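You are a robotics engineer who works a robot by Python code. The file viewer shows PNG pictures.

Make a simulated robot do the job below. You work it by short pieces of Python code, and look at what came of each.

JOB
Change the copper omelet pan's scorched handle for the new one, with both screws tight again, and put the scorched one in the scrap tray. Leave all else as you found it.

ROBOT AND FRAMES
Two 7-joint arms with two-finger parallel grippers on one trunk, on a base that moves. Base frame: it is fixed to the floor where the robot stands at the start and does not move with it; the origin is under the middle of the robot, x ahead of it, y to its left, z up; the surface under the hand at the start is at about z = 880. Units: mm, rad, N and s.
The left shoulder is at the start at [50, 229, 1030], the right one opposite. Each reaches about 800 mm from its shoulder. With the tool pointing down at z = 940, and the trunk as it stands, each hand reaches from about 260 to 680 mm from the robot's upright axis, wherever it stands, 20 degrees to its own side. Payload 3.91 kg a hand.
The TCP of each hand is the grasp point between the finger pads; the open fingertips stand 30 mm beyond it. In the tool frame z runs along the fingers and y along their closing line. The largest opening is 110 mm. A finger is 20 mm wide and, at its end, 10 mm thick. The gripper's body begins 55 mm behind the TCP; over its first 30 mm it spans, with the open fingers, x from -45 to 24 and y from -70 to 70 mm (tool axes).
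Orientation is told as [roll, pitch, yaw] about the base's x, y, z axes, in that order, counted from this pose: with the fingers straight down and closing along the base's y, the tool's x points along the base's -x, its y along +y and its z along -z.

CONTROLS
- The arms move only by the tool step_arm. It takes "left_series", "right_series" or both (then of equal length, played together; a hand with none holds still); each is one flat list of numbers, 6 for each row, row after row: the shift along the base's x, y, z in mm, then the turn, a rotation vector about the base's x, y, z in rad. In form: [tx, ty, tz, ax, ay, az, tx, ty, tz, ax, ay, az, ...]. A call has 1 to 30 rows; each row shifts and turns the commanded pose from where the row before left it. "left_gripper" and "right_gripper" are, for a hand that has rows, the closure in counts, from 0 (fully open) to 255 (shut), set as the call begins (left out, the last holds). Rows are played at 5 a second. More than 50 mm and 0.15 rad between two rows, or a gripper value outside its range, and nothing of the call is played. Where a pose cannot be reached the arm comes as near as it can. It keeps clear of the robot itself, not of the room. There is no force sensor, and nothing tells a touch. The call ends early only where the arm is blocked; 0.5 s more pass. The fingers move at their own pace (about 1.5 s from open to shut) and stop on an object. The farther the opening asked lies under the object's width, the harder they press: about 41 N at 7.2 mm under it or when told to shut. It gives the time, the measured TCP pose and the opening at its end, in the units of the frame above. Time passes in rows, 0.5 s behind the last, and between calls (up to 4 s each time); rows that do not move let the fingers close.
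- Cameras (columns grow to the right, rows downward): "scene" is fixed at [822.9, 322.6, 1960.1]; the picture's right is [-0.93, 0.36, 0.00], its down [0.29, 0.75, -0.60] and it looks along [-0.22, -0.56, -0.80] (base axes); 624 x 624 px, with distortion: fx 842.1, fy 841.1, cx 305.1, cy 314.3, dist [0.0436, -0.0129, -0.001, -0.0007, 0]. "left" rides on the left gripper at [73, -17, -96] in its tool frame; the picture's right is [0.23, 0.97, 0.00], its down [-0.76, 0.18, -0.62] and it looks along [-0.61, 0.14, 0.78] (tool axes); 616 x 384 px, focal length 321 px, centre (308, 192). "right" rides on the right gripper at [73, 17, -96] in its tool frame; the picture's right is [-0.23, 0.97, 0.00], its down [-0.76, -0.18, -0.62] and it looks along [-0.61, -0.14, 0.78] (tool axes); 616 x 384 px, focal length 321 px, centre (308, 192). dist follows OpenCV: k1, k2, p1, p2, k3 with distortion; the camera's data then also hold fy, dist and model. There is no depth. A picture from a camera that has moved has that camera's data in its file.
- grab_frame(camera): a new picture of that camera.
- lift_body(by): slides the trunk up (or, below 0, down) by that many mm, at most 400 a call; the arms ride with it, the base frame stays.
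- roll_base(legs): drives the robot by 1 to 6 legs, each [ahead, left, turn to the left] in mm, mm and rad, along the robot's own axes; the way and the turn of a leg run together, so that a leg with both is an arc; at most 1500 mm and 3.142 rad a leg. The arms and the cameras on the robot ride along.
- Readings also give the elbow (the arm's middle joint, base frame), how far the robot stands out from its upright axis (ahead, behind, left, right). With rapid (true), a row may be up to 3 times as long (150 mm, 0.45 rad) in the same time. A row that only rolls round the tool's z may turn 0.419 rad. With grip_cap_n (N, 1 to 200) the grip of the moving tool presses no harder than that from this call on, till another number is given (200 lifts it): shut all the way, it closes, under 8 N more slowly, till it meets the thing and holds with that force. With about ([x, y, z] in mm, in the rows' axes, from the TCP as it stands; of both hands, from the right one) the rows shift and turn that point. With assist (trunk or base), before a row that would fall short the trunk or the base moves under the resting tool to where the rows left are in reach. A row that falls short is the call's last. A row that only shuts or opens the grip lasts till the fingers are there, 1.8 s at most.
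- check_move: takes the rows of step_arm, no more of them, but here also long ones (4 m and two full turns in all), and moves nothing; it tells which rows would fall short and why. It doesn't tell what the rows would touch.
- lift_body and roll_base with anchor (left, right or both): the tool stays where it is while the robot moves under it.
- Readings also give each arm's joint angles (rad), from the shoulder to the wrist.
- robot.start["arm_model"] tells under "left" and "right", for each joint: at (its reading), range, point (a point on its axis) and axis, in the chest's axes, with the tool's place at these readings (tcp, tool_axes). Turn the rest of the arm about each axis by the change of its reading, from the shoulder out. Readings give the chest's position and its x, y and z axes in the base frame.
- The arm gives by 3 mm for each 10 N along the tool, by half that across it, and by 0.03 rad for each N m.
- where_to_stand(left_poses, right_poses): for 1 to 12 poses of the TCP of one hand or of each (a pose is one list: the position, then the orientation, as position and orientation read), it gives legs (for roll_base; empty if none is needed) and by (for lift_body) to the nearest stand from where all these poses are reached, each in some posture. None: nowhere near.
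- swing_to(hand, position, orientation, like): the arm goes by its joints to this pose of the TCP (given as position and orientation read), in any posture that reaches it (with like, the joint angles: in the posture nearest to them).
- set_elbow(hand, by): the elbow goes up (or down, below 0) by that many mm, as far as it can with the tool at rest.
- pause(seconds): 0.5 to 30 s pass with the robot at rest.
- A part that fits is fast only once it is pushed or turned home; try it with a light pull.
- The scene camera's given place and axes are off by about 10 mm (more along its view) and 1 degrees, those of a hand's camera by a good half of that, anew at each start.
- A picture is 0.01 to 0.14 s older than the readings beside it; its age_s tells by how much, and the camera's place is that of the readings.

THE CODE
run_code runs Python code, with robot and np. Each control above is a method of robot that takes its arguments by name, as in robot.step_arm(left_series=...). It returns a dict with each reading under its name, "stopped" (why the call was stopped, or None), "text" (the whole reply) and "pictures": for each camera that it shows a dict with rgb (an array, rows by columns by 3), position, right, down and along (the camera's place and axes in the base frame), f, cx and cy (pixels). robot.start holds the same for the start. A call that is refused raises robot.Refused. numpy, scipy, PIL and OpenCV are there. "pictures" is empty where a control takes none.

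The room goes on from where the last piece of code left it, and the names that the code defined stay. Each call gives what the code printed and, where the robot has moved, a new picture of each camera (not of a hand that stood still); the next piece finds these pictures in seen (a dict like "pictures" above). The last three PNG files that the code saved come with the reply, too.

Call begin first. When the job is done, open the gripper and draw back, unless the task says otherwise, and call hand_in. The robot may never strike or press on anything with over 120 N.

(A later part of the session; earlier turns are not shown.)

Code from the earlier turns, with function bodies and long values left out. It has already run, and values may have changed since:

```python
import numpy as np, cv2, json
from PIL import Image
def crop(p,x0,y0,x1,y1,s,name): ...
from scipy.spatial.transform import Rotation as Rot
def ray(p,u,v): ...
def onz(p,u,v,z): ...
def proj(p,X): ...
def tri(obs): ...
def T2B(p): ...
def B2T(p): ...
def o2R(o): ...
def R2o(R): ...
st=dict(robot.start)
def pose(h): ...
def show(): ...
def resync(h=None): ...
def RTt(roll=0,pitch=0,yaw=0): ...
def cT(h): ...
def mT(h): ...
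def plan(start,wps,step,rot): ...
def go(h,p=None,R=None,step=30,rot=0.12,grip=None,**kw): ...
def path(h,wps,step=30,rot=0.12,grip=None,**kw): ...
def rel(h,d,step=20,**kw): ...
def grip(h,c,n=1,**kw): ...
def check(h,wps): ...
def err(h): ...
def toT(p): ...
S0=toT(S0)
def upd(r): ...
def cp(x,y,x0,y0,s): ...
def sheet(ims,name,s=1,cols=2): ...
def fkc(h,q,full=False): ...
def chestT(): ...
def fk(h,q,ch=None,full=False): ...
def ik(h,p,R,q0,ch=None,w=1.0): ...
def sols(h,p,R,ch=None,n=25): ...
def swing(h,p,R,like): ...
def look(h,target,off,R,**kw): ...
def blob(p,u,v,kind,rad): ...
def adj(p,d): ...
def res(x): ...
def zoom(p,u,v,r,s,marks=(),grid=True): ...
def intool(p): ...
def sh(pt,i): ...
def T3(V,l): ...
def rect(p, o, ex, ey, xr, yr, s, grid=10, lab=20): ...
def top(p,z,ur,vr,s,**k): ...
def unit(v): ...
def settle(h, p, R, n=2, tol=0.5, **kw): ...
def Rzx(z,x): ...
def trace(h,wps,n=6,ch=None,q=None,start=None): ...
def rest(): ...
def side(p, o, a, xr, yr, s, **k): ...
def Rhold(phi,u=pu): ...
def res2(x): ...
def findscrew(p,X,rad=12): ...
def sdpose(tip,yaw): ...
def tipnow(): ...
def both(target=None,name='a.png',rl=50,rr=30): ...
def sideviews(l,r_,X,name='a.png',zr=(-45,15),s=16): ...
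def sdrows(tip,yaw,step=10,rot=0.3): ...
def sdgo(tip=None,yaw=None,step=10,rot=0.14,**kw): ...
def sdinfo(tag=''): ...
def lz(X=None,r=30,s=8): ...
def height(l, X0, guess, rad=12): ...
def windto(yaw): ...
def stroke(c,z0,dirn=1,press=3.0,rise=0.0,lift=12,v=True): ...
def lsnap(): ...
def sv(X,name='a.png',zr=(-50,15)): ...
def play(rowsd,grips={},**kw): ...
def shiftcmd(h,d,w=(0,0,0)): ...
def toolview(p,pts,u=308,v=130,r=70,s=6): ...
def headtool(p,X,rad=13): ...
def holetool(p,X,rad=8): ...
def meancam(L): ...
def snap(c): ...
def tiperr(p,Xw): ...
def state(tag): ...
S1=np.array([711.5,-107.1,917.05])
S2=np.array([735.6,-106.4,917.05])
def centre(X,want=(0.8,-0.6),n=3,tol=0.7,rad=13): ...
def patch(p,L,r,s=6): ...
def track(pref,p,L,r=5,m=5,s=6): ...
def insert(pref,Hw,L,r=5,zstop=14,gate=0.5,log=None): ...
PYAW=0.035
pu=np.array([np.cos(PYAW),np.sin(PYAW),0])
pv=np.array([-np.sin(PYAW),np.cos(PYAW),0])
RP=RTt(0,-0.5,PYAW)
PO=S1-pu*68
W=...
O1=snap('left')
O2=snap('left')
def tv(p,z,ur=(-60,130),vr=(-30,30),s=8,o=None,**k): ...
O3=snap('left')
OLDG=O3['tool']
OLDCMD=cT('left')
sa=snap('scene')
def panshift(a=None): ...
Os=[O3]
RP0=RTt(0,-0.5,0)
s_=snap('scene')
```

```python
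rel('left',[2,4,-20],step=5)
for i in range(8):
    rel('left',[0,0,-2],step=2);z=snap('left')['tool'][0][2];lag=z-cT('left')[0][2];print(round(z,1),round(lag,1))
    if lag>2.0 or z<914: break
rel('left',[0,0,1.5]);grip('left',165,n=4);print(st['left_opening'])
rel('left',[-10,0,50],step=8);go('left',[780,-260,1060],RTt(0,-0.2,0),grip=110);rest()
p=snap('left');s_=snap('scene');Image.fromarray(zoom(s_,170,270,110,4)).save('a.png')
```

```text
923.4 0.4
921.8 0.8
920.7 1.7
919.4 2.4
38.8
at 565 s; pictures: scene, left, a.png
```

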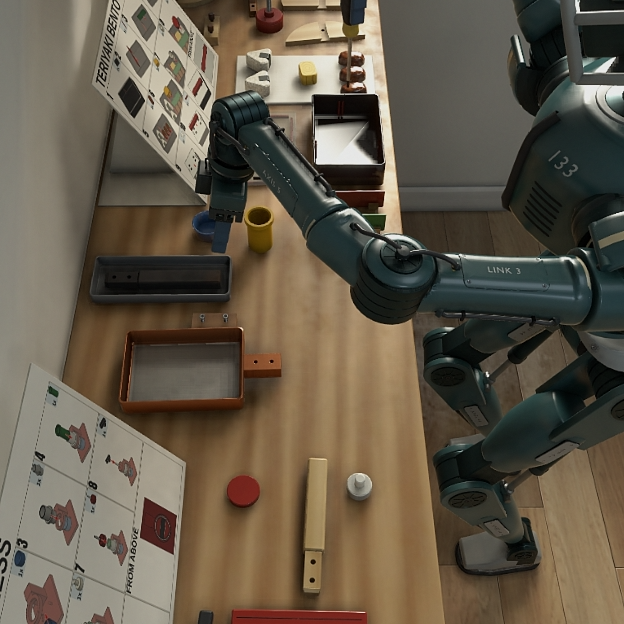

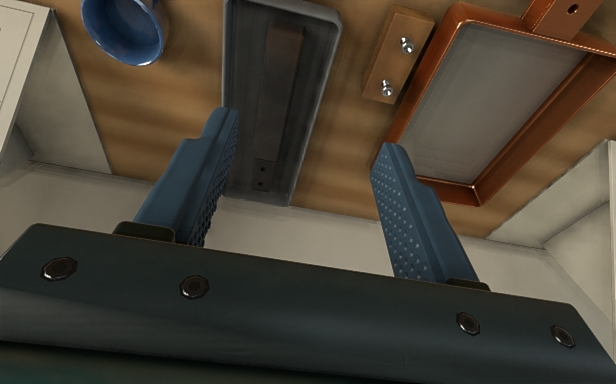

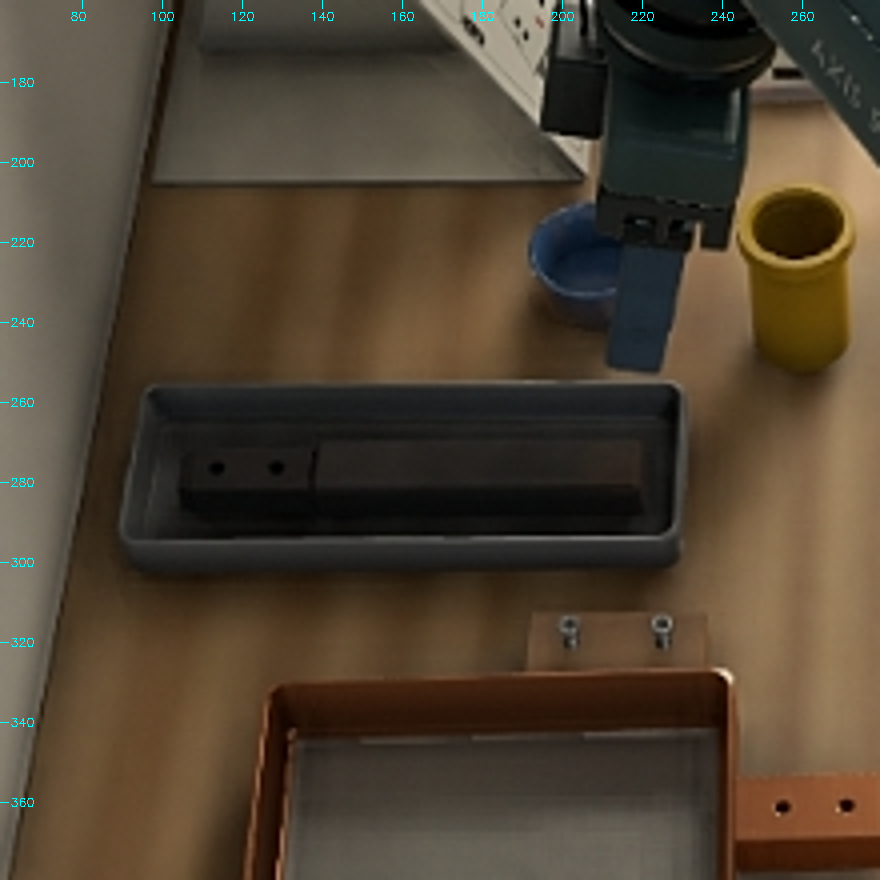

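```python
go('left',[640,-200,1050],RTt(0,-0.2,0))
r=upd(robot.roll_base(legs=[[-10,150,0]]));resync();show()
go('left',[672,-100,960],RTt(0,-0.6,PYAW),grip=0);go('left',[672,-95,925],RTt(0,-0.6,PYAW),step=10);rest();M1=snap('left')
go('left',[690,-95,990],RTt(0,-0.1,PYAW),step=15);rest();M2=snap('left')
W=[([640,60,1030],RTt(0,0,0.8)),([638,130,1010],RTt(0,0,1.52)),([638,130,915],RTt(0,-0.5,1.52))]
trace('left',W);print(check('left',W))
a=holetool(M2,np.r_[S1[:2]-[1,0],913.2]);b=holetool(M2,np.r_[S2[:2]-[1,0],913.2]);print(a,b)
K1,K2=a[1],b[1];PYAW=np.arctan2(*(K2-K1)[1::-1]);print(PYAW)
Image.fromarray(rect(M1,np.r_[K1[:2],0]-pu*14.3,pv,[0,0,-1],(-25,25),(-920,-880),24,grid=2,lab=4)).save('a.png')
Image.fromarray(tv(M2,913.2,(-30,50),(-25,25),16,o=K1,grid=2,lab=10)).save('b.png')
```

```text
left T [ 629.66  -52.59 1049.  ] rpyT [-0.0, -0.198, -0.0] open 62.9 q [1.768, 0.518, -1.548, 1.895, 1.576, -1.592, 1.377] elbT [ 519.56  239.88 1215.2 ]
right T [ 574.68 -402.14 1230.8 ] rpyT [0.0, 0.006, 0.309] open 32.6 q [2.414, 0.946, -1.799, 1.731, 2.142, -1.948, 0.531] elbT [ 379.51 -596.39 1301.1 ]
t 568.5 baseT [ 194.79 -125.81] -0.001 chest [137.2, -186.7, 1157.1] out [468.0, 295.0, 421.0, 536.0]
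[ 1.73  0.8  -1.58  1.84  1.7  -1.64  1.84] 0.0 elbow [ 472.35  308.41 1195.45]
[ 1.71  0.98 -1.62  1.86  1.67 -1.61  2.4 ] 0.0 elbow [ 430.93  347.55 1185.31]
[ 1.61  0.72 -1.87  1.84  1.29 -1.74  2.65] 0.0 elbow [ 490.06  290.46 1163.34]
every row is in reach
(array([-12.35, -14.94,  77.15]), array([ 710.29, -106.98,  913.2 ]), array([279.7, 116.3]), np.float64(4.3)) (array([-36.51, -15.09,  79.55]), array([ 734.56, -106.25,  913.2 ]), array([273. , 148.6]), np.float64(3.8))
0.02988751592225659
at 573 s; pictures: scene, right, left, a.png, b.png
```

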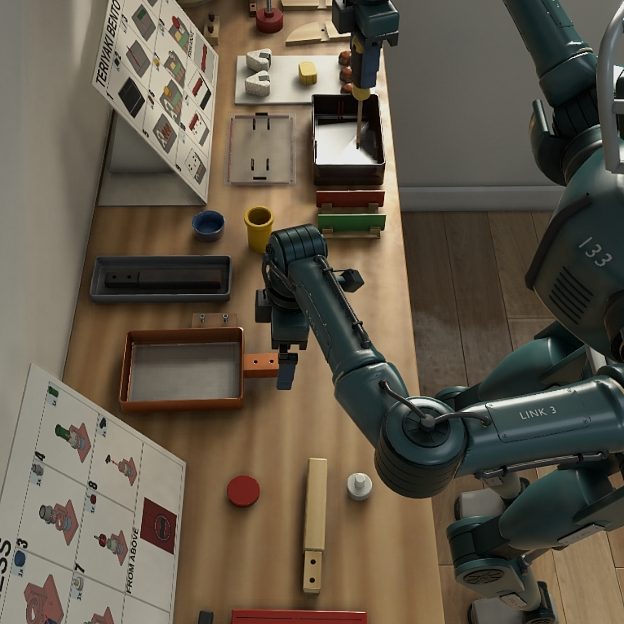

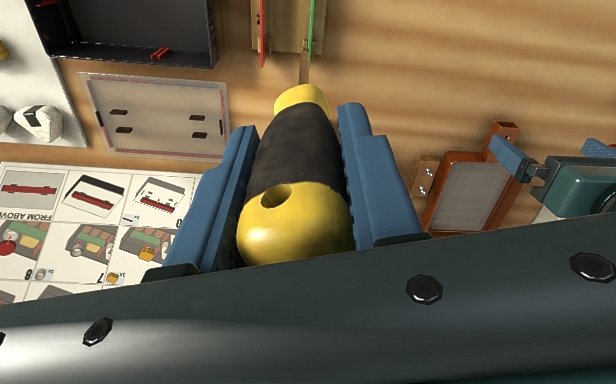

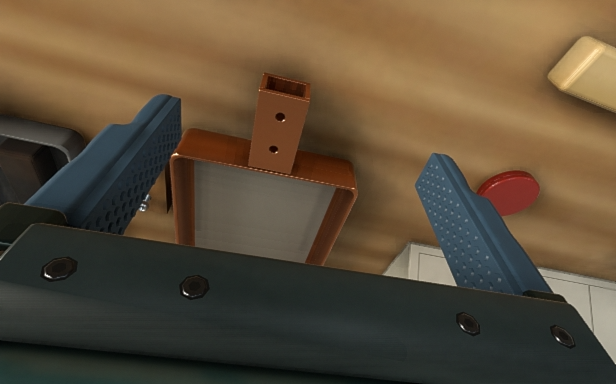

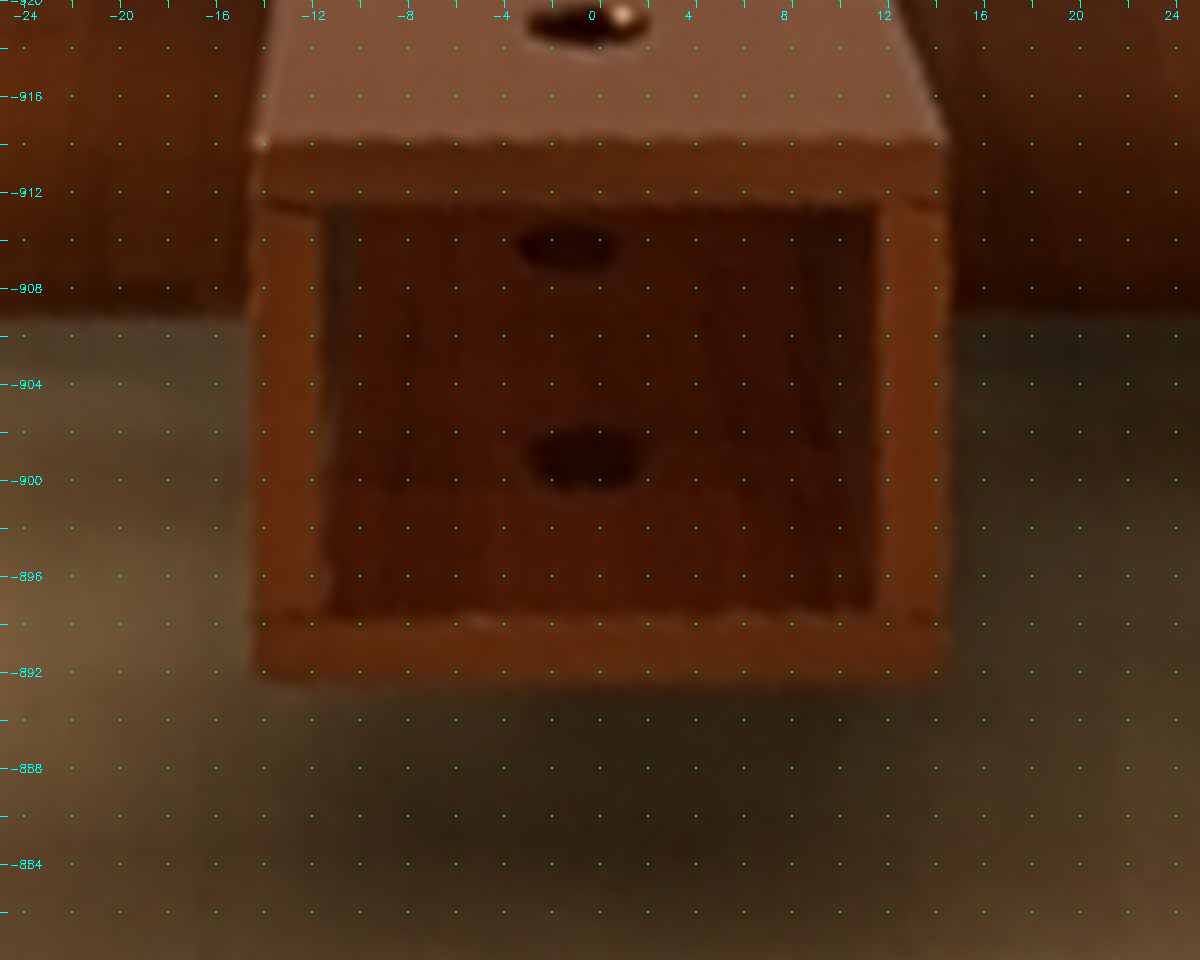

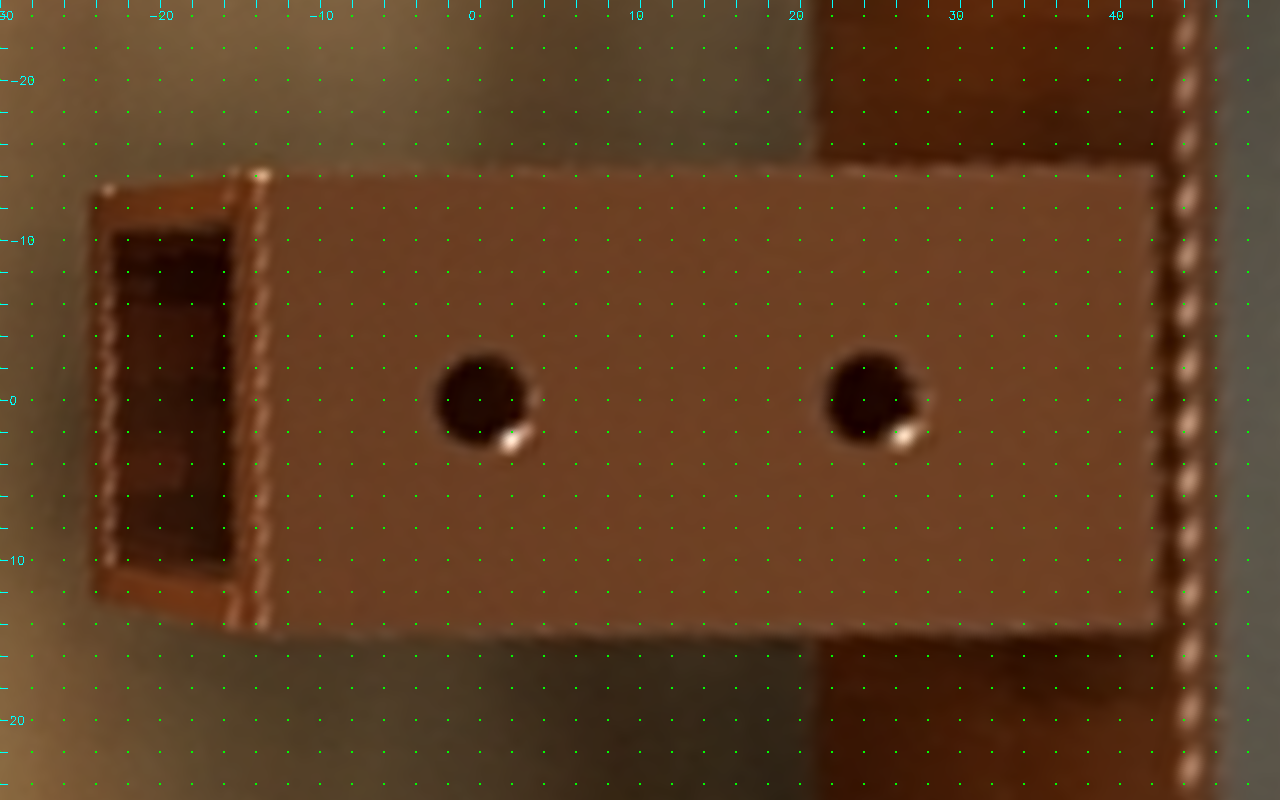

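```python
PYAW=0.031;pu=np.array([np.cos(PYAW),np.sin(PYAW),0]);pv=np.array([-np.sin(PYAW),np.cos(PYAW),0])
path('left',[([640,60,1030],RTt(0,0,0.8)),([630,130,1030],RTt(0,0,1.52))],rot=0.14);rest();N1=snap('left')
go('left',[625,180,975],RTt(0,-0.1,1.52),step=15);rest();N2=snap('left')
go('left',[615,170,1000],RTt(0,0,0),step=15,rot=0.14);rest();N3=snap('left');show()
sheet([rect(p,[0,0,899],[0,1,0],[1,0,0],(30,250),(605,675),7) for p in(N1,N2,N3)],'a.png',cols=1)
```

```text
left T [616.49 170.01 999.4 ] rpyT [-0.004, -0.004, -0.001] open 110.0 q [1.662, 1.129, -1.595, 1.939, 1.628, -1.607, 0.808] elbT [ 393.07  375.33 1174.1 ]
right T [ 574.74 -402.01 1230.7 ] rpyT [0.001, 0.006, 0.309] open 32.6 q [2.405, 0.953, -1.798, 1.745, 2.136, -1.939, 0.536] elbT [ 378.48 -595.07 1302.7 ]
t 581.4 baseT [ 194.78 -125.49] -0.001 chest [136.5, -187.4, 1161.0] out [469.0, 295.0, 564.0, 538.0]
at 581 s; pictures: scene, left, a.png
```

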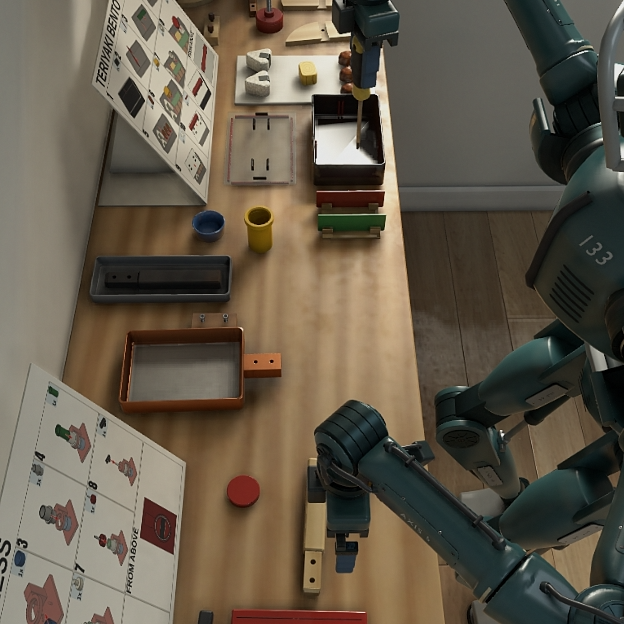

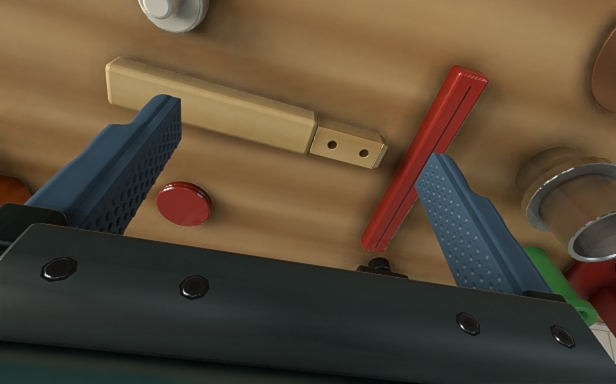

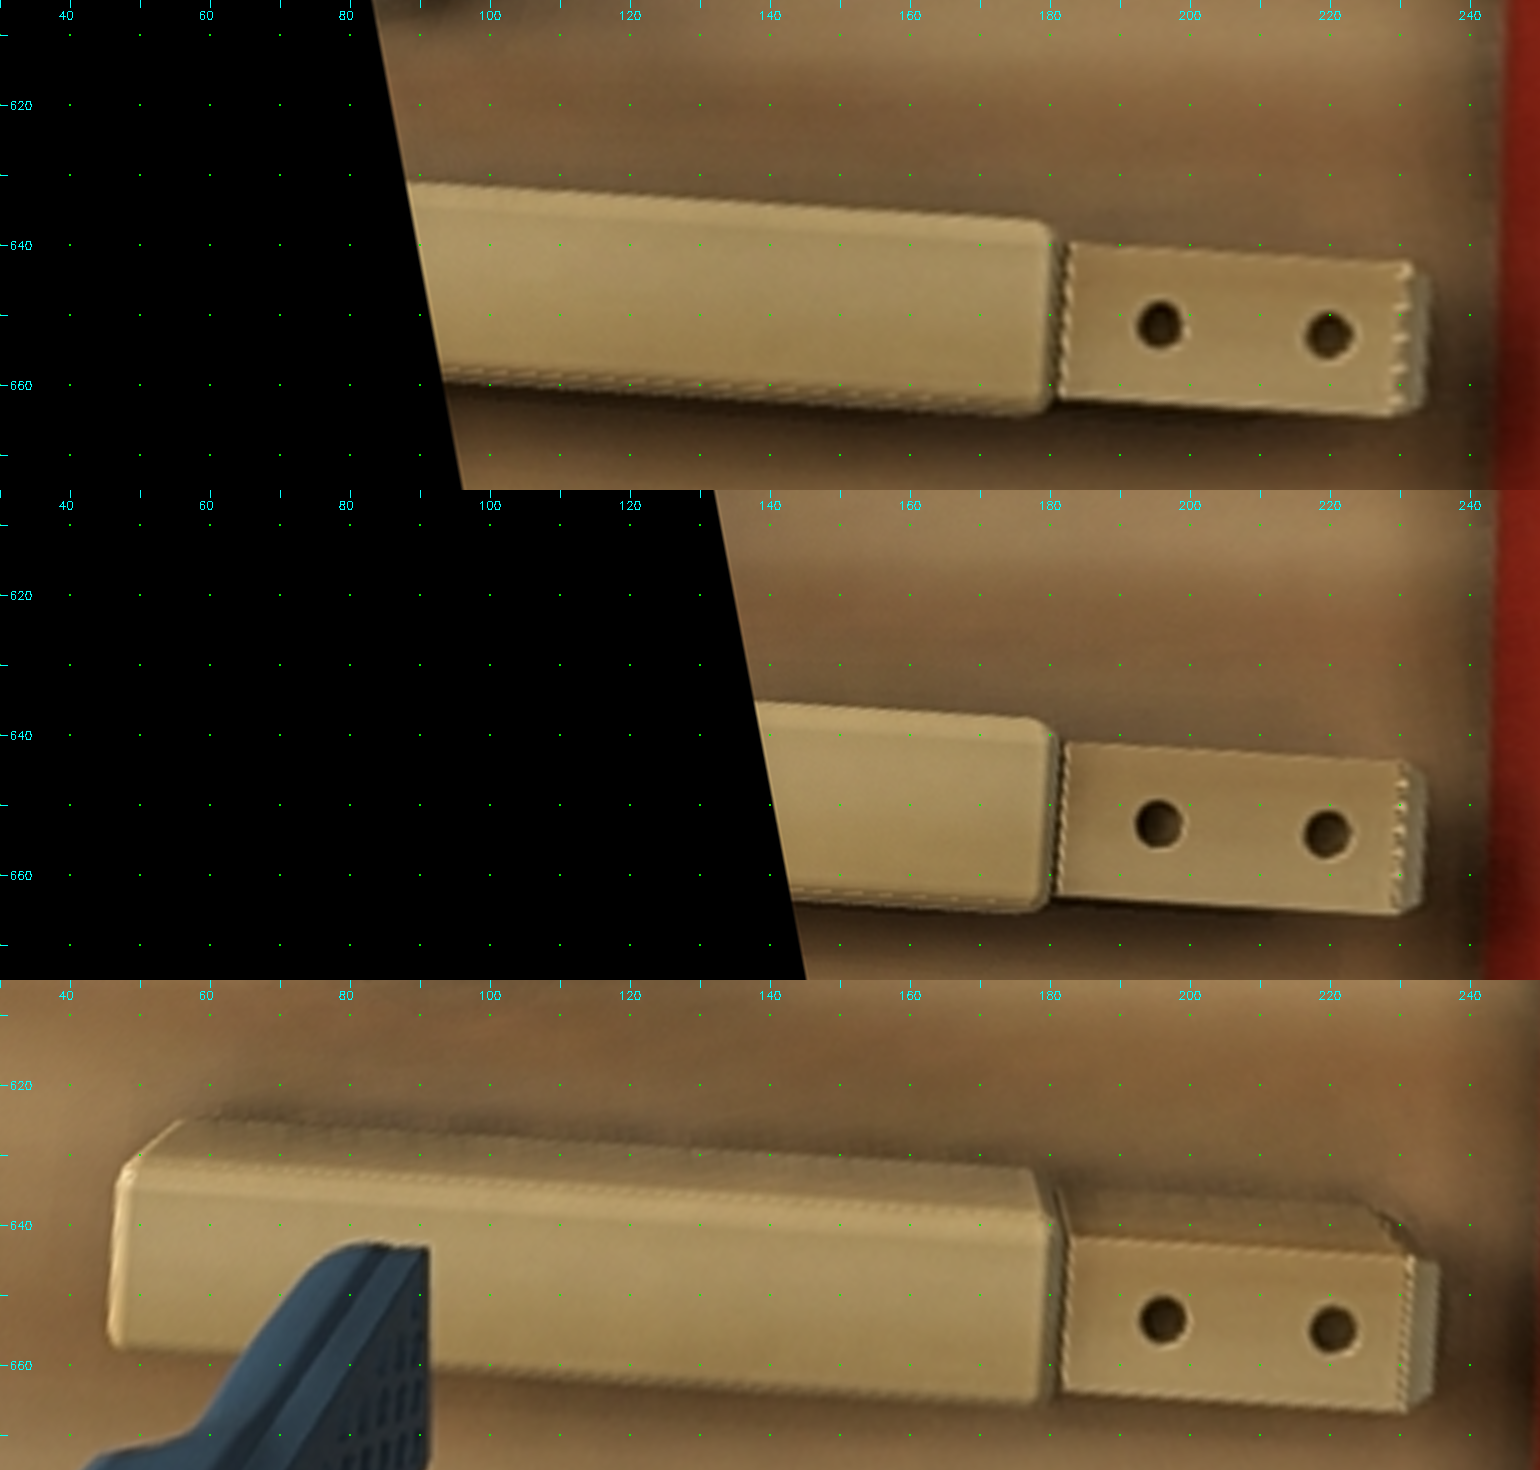

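```python
def trihole(ps,X,rad=9):
    o=[]
    for p in ps:
        u,v=proj(p,X);u,v,_=blob(p,u,v,'hole',rad);o.append((p,u,v))
    return tri(o)
n1=trihole([N1,N2,N3],np.array([652.5,196,899]));n2=trihole([N1,N2,N3],np.array([654,220,899]));print(n1,n2)
NY=np.pi/2-0.0605;nu=np.array([np.cos(NY),np.sin(NY),0]);nv=np.array([-np.sin(NY),np.cos(NY),0])
RN=RTt(0,-0.5,NY);PN=n1[0]-nu*66.5+nv*0.6;PN[2]=913.8;print(PN)
go('left',[640,130,1010],RTt(0,-0.1,NY),rot=0.14,grip=140)
go('left',PN+[0,0,45],RN,step=15);rest();N4=snap('left');print(err('left'))
go('left',PN+[0,0,15],RN,step=8);rest();N5=snap('left');print(err('left'))
for p in(N4,N5): print(holetool(p,n1[0],8),holetool(p,n2[0],7))
sheet([rect(p,np.r_[PN[:2],n1[0][2]],nu,nv,(-60,120),(-30,30),8) for p in(N4,N5)],'a.png',cols=1)
```

```text
(array([652.19, 195.14, 900.26]), array([0.83, 0.67, 0.82])) (array([653.64, 219.25, 900.16]), array([0.83, 0.66, 0.85]))
[647.57 128.79 913.8 ]
(array([-0.19,  0.78,  0.7 ]), [-0.0019, -0.0043, -0.0002])
(array([ 0.02, -0.63, -1.2 ]), [-0.0038, -0.0033, -0.0007])
(array([-27.81,  -0.34,  82.63]), array([652.37, 194.29, 900.26]), array([298.4, 139.2]), np.float64(3.7)) (array([-48.98,  -0.27,  94.25]), array([653.78, 218.4 , 900.16]), array([292.5, 156.8]), np.float64(3.2))
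(array([-43.69,  -1.06,  55.77]), array([652.82, 194.12, 900.26]), array([290.8, 183.6]), np.float64(3.3)) (array([-75.31,   0.46,  72.99]), array([653.53, 230.15, 900.16]), array([284.9, 204. ]), np.float64(5.0))
at 587 s; pictures: scene, left, a.png
```

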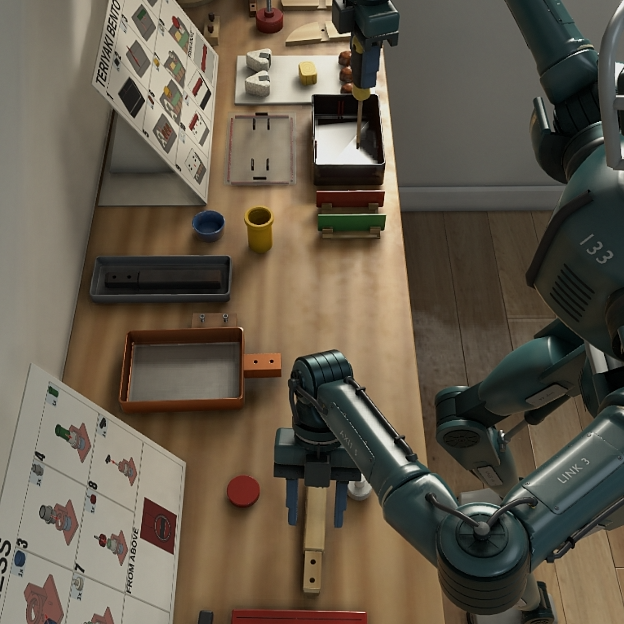

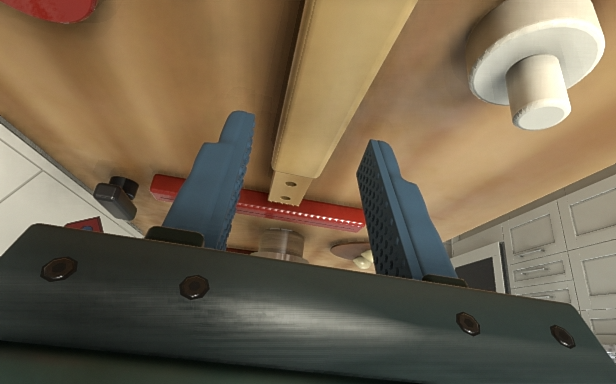

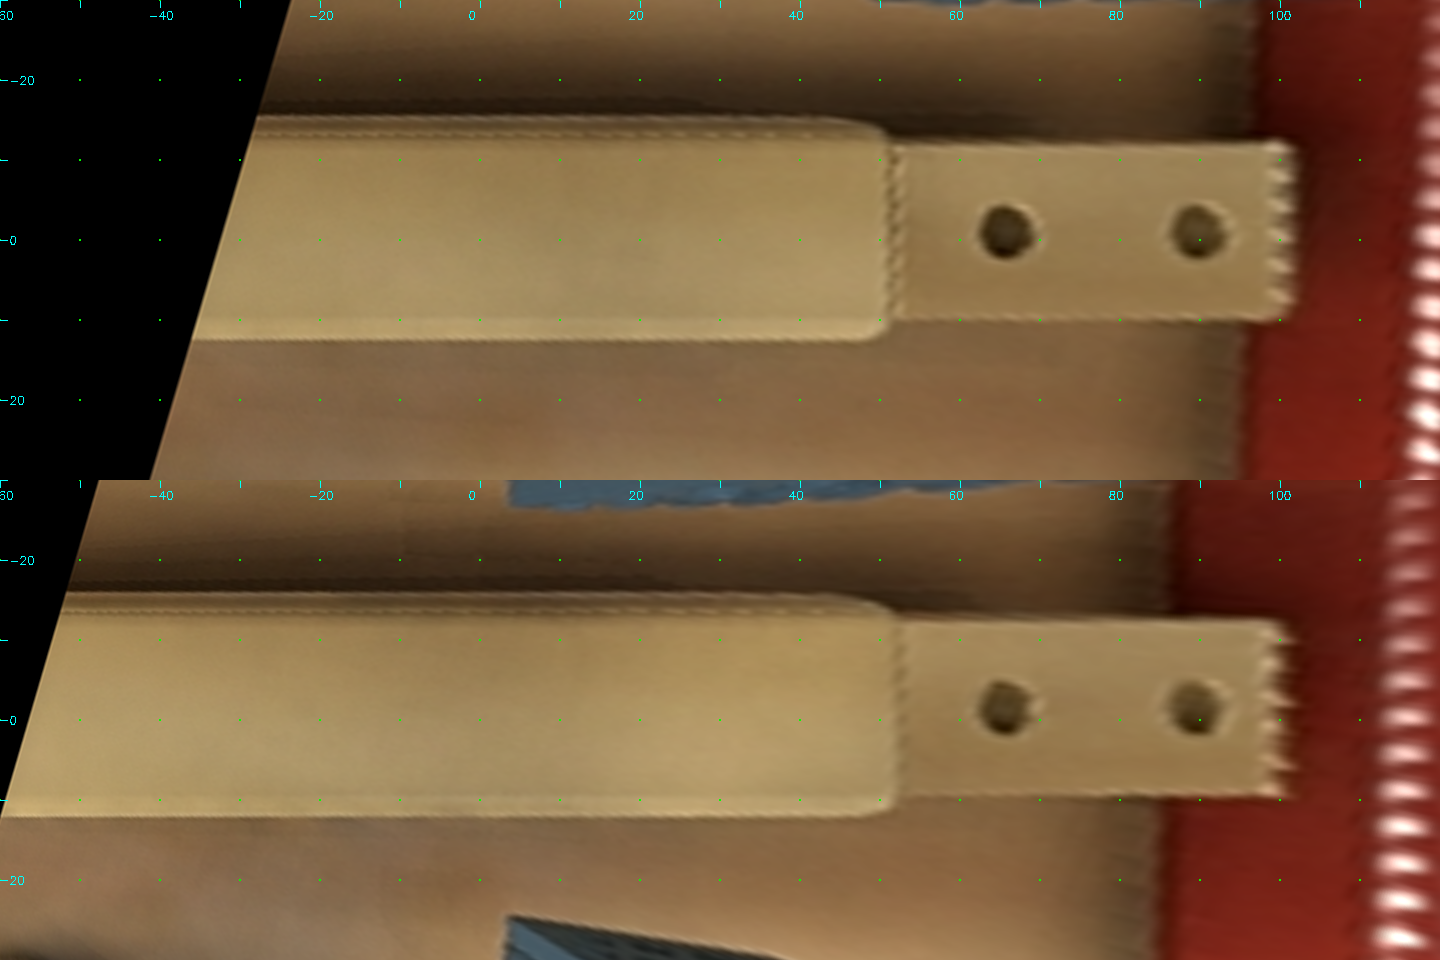

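```python
go('left',PN+[0,0,1.2]-nv*0.3,RN,step=5);rest();N6=snap('left');print(N6['tool'][0],err('left'))
grip('left',255,n=6);N7=snap('left');print(st['left_opening'],N7['tool'][0],err('left'))
rel('left',[0,0,15],step=4);N8=snap('left');rel('left',[0,0,70],step=15);rest();N9=snap('left');print(st['left_opening'])
for p in(N7,):
    a=holetool(p,n1[0],6);b=holetool(p,n2[0],4.5);print(a,b)
sheet([zoom(p,305,190,60,5) for p in(N7,N8,N9,Os[-1])],'a.png',cols=2)
```

```text
[649.56 130.4  914.45] (array([ 1.23,  1.  , -1.5 ]), [-0.0029, -0.0051, -0.0007])
26.9 [648.85 130.27 914.55] (array([ 1.3 ,  0.81, -1.4 ]), [0.0051, -0.0047, -0.0012])
26.9
(array([-48.58,  -0.57,  43.19]), array([653.43, 193.52, 900.26]), array([289.1, 203.2]), np.float64(3.2)) (array([-69.48,  -0.5 ,  54.86]), array([654.84, 217.42, 900.16]), array([283.7, 215.4]), np.float64(2.5))
at 594 s; pictures: scene, left, a.png
```

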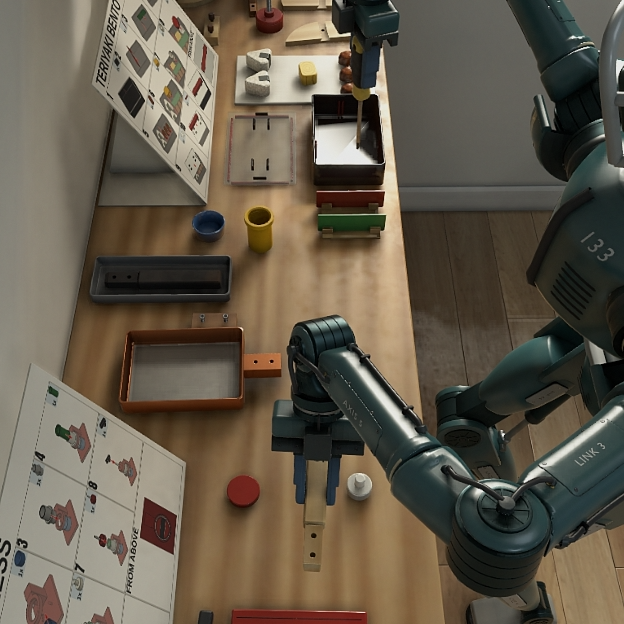

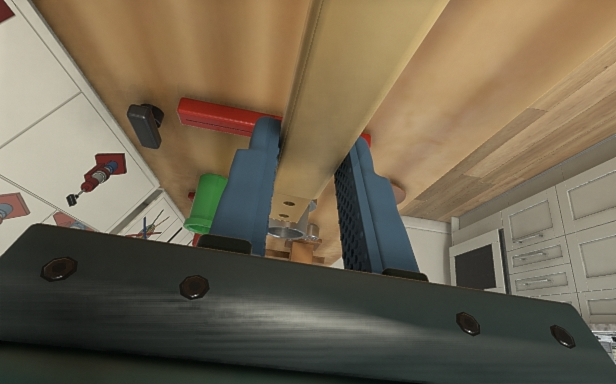

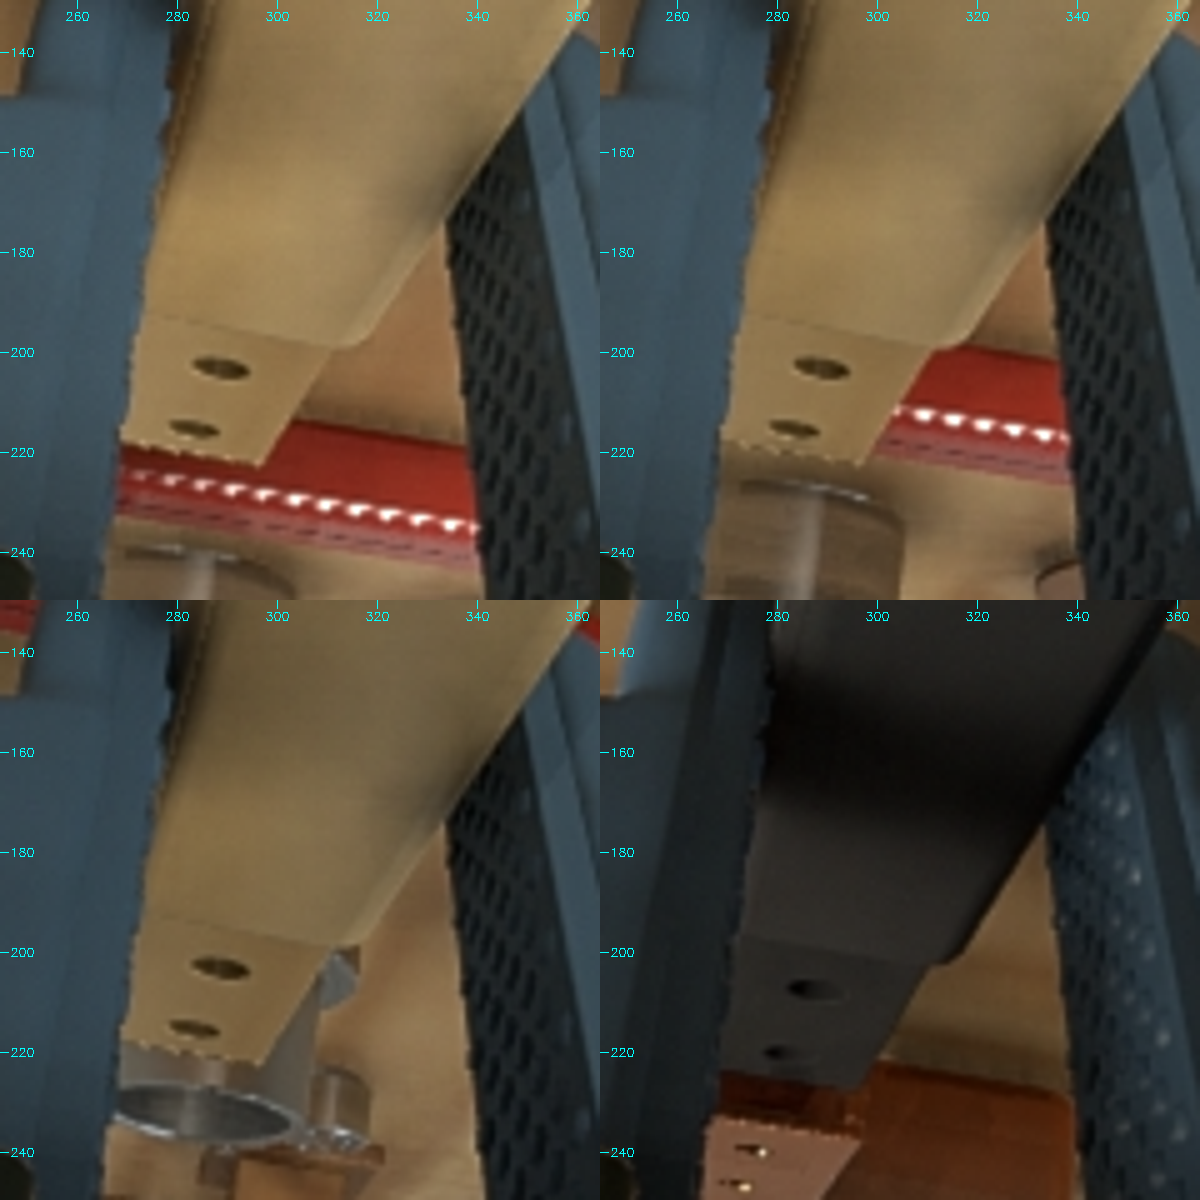

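```python
t7,R7=N7['tool'];h1t=np.array([-48.9,-0.55,43.4])
RI=Rot.from_rotvec([0,0,PYAW-NY]).as_matrix()@R7
def ins(back): return np.r_[K1[:2],910.3]-pu*back-RI@h1t
print(ins(0),ins(63))
path('left',[([620,20,1010],RTt(0,-0.5,0.8)),(ins(75)+[0,0,60],RI)],step=20,rot=0.1)
go('left',ins(75),RI,step=8);go('left',ins(64),RI,step=4);rest();show();print(err('left'))
def mouthview(p):
    o=np.r_[K1[:2],0]-pu*13.8
    return rect(p,o,pv,[0,0,-1],(-20,20),(-924,-888),18,grid=2,lab=4)
p=snap('left');print(p['tool'][0]-ins(64))
t,R=p['tool'];e=t+R@h1t+pu*35;print('tang end top',e)
sheet([mouthview(p),mouthview(dict(Os[-1]))],'a.png')
Image.fromarray(zoom(p,290,220,35,12)).save('b.png')
```

```text
[ 646.51 -108.23  924.62] [ 583.54 -110.19  924.62]
left T [ 583.46 -110.01  923.9 ] rpyT [-0.011, -0.504, 0.037] open 26.9 q [1.672, 0.276, -1.916, 2.117, 1.0, -1.421, 1.986] elbT [ 547.71  166.17 1186.8 ]
right T [ 574.77 -402.1  1230.7 ] rpyT [0.001, 0.005, 0.309] open 32.4 q [2.407, 0.953, -1.801, 1.745, 2.136, -1.937, 0.534] elbT [ 380.58 -598.66 1301.  ]
t 600.9 baseT [ 194.78 -125.49] -0.001 chest [137.0, -187.5, 1162.1] out [430.0, 295.0, 360.0, 538.0]
(array([ 0.88,  0.22, -0.7 ]), [-0.0054, 0.0012, 0.0029])
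[ 0.8   1.1  -0.97]
tang end top [ 682.09 -106.7   909.27]
at 601 s; pictures: scene, left, a.png, b.png
```

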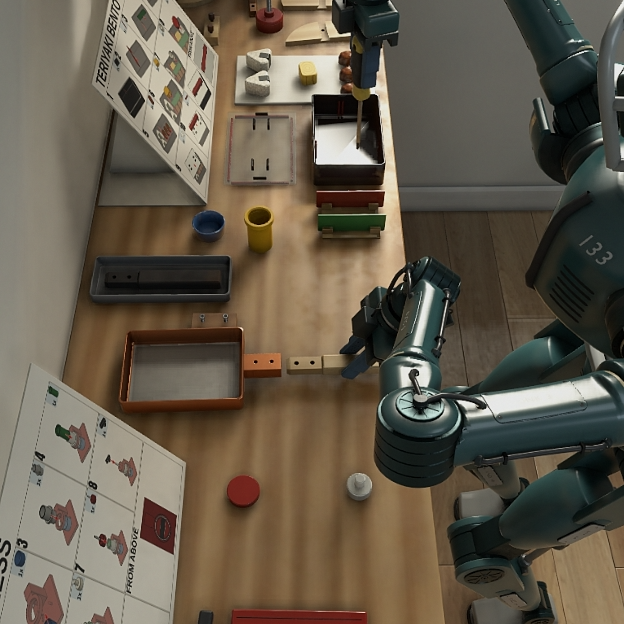

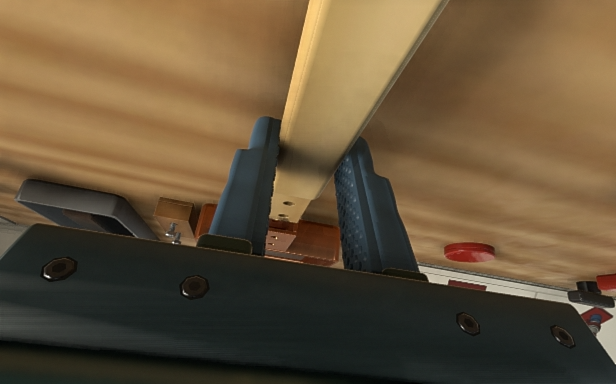

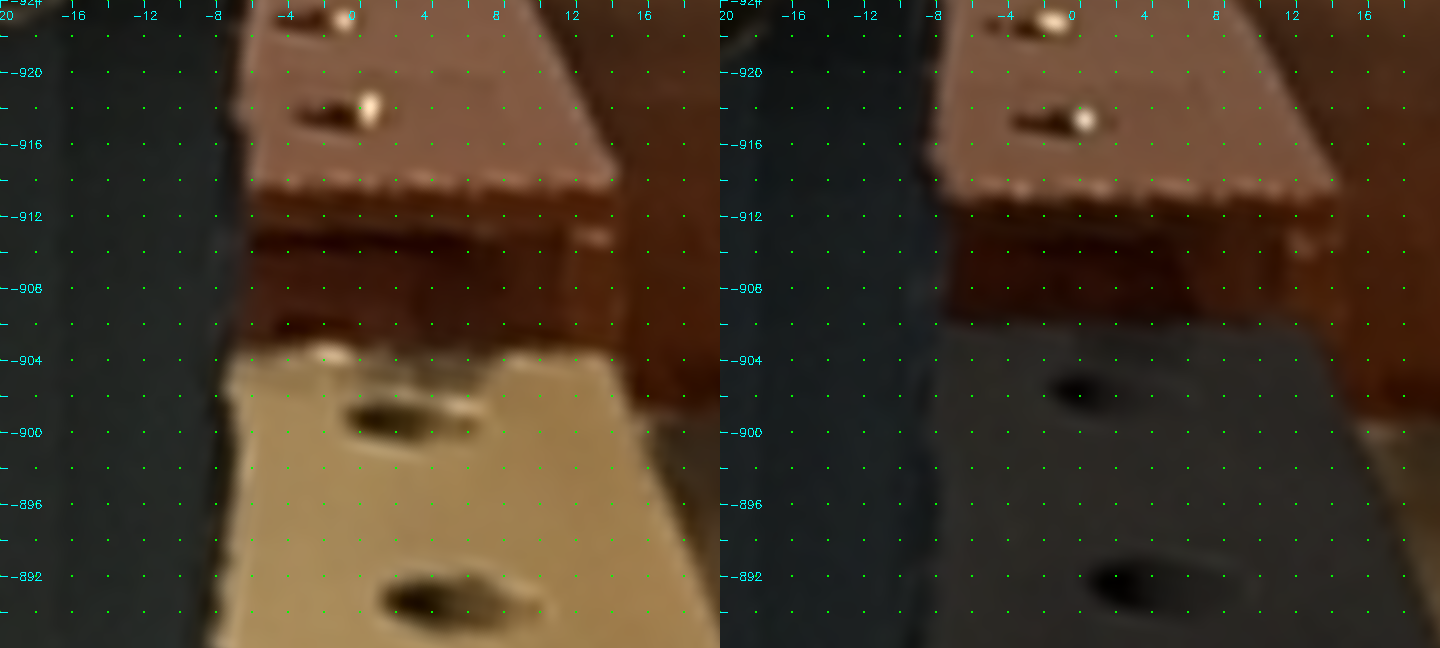

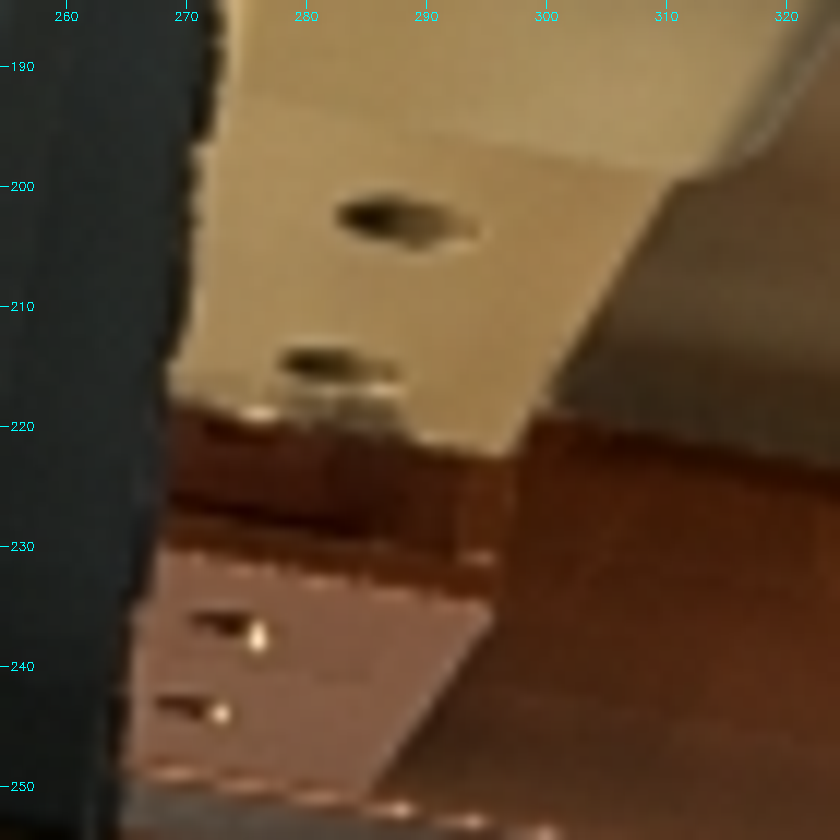

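```python
off=np.array([0,0,1.0])-pv*0.7;sa=snap('scene');ims=[]
for b in(56,51,47,42,34,24):
    go('left',ins(b)+off,RI,step=2);p=snap('left');s_=panshift(sa);print(b,p['tool'][0]-ins(b),err('left')[1],s_);ims.append(zoom(p,290,215,30,9))
    if abs(s_[0][0])>1.3 or abs(s_[0][1])>1.3: break
sheet(ims,'a.png',cols=3)
```

```text
56 [ 0.42 -0.06  0.83] [-0.0054, 0.0012, 0.0029] [(0.0, 0.0, 1.0), (0.0, 0.0, 1.0)]
51 [ 0.49 -0.76  1.13] [-0.0054, 0.0012, 0.0029] [(0.0, 0.0, 1.0), (0.0, 0.0, 1.0)]
47 [0.92 0.41 0.32] [-0.0019, 0.0004, -0.0012] [(0.0, 0.0, 1.0), (0.0, 0.0, 1.0)]
42 [0.73 0.84 0.62] [-0.0019, 0.0004, -0.0012] [(0.0, 0.0, 1.0), (0.0, 0.0, 1.0)]
34 [0.21 0.38 1.43] [-0.001, -0.0006, 0.0023] [(0.0, 0.0, 1.0), (0.0, 0.0, 1.0)]
24 [0.12 0.44 0.48] [-0.001, -0.0006, 0.0023] [(0.0, 0.0, 1.0), (0.0, 0.0, 1.0)]
at 608 s; pictures: scene, left, a.png
```

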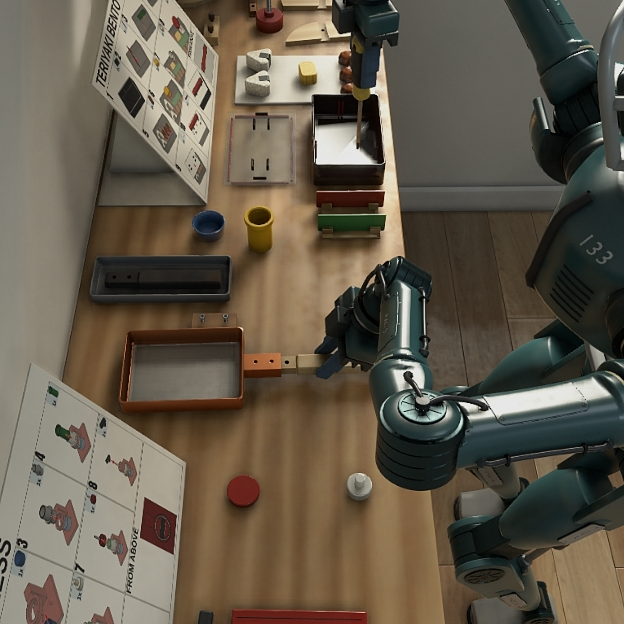

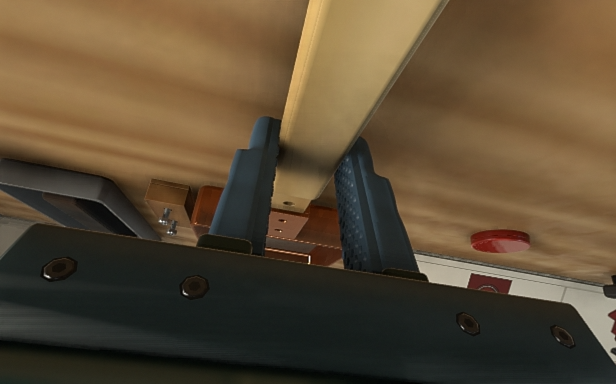

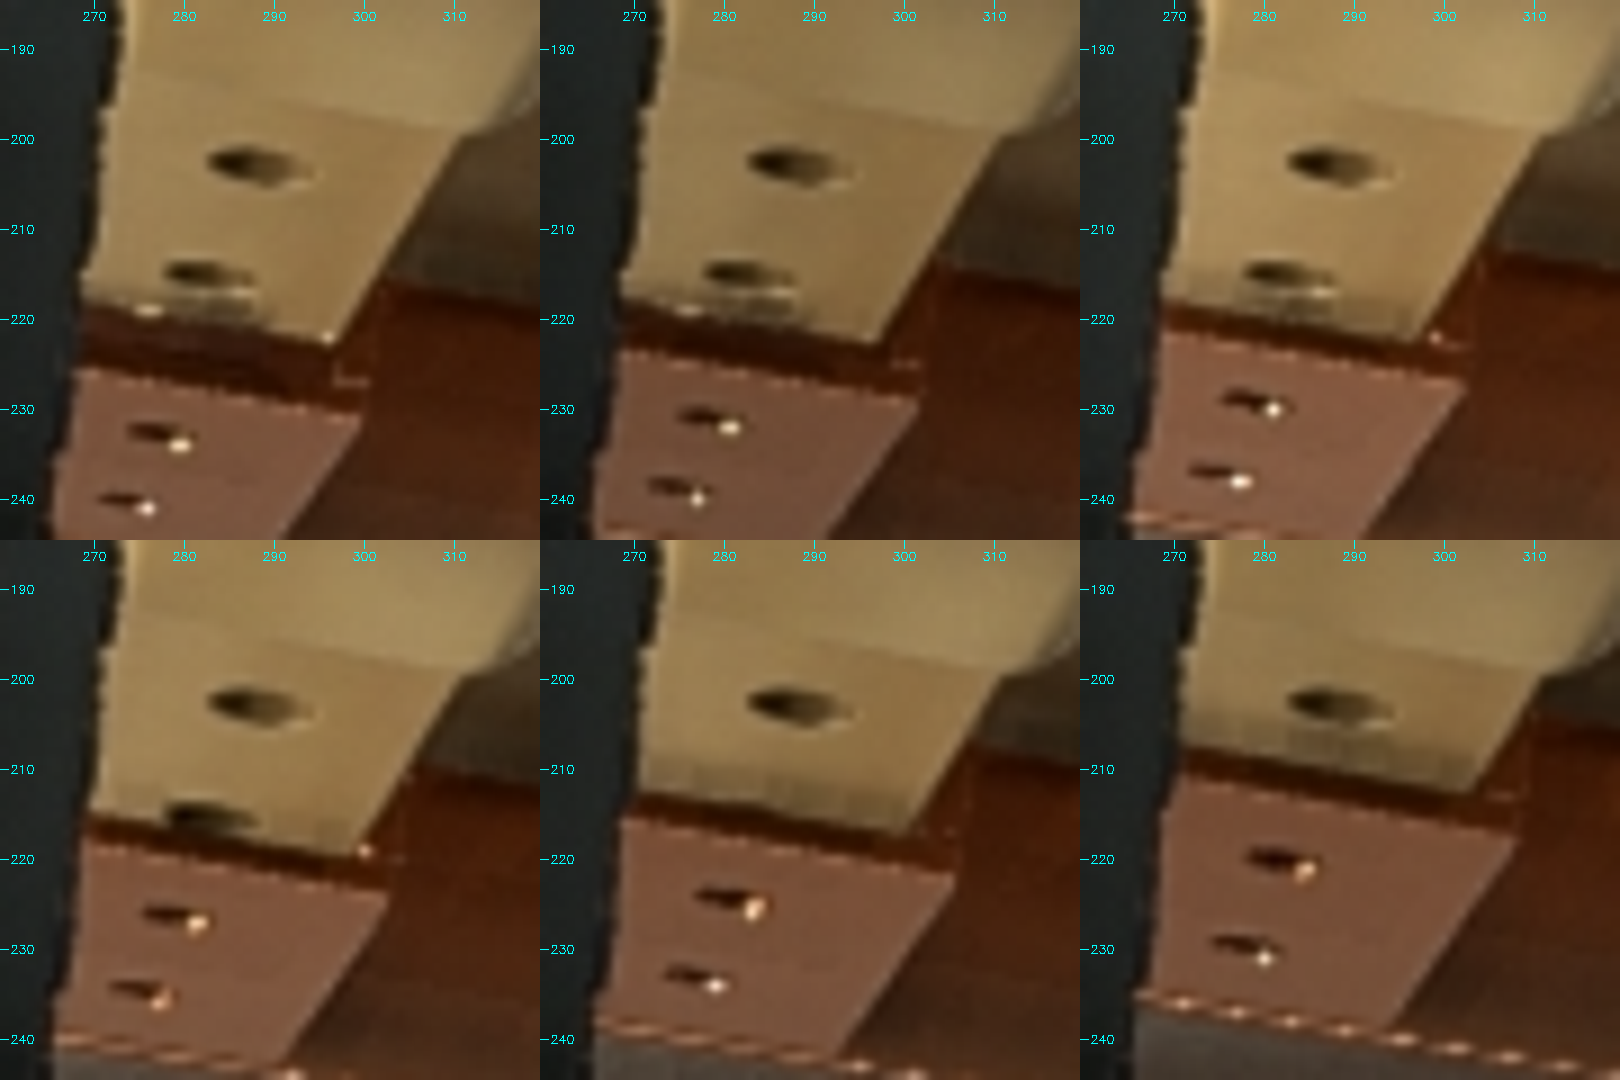

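```python
ims=[];off=np.array([0,0,0.6])-pv*0.6;INS=[]
for b in(14,6,3,1.5,0,-1,-2,-3):
    go('left',ins(b)+off,RI,step=2);p=snap('left');s_=panshift(sa);print(b,p['tool'][0]-ins(b),err('left')[1],s_);ims.append(zoom(p,295,205,30,7));INS.append(p)
    if abs(s_[0][0])>0.4 or abs(s_[0][1])>1.3: break
sheet(ims+[zoom(O3,295,205,30,7)],'a.png',cols=3)
```

```text
14 [0.   0.44 0.68] [-0.001, -0.0006, 0.0023] [(0.0, 0.0, 1.0), (0.0, 0.0, 1.0)]
6 [-0.59  0.51  0.59] [-0.0009, -0.0026, 0.0023] [(0.0, 0.0, 1.0), (0.0, 0.0, 1.0)]
3 [ 1.94 -0.74  0.43] [-0.001, -0.0006, 0.0023] [(0.0, 0.0, 1.0), (0.0, 0.0, 1.0)]
1.5 [ 0.51 -0.92  0.42] [-0.0011, 0.0014, -0.0007] [(0.0, 0.0, 1.0), (0.0, 0.0, 1.0)]
0 [-0.5  -1.32  1.08] [-0.001, -0.0006, 0.0023] [(0.0, 0.0, 1.0), (0.0, 0.0, 1.0)]
-1 [-0.75 -0.38  0.6 ] [-0.0036, 0.0003, -0.0042] [(-1.0, -0.5, 0.98), (-1.0, -0.25, 0.98)]
at 612 s; pictures: scene, left, a.png
```

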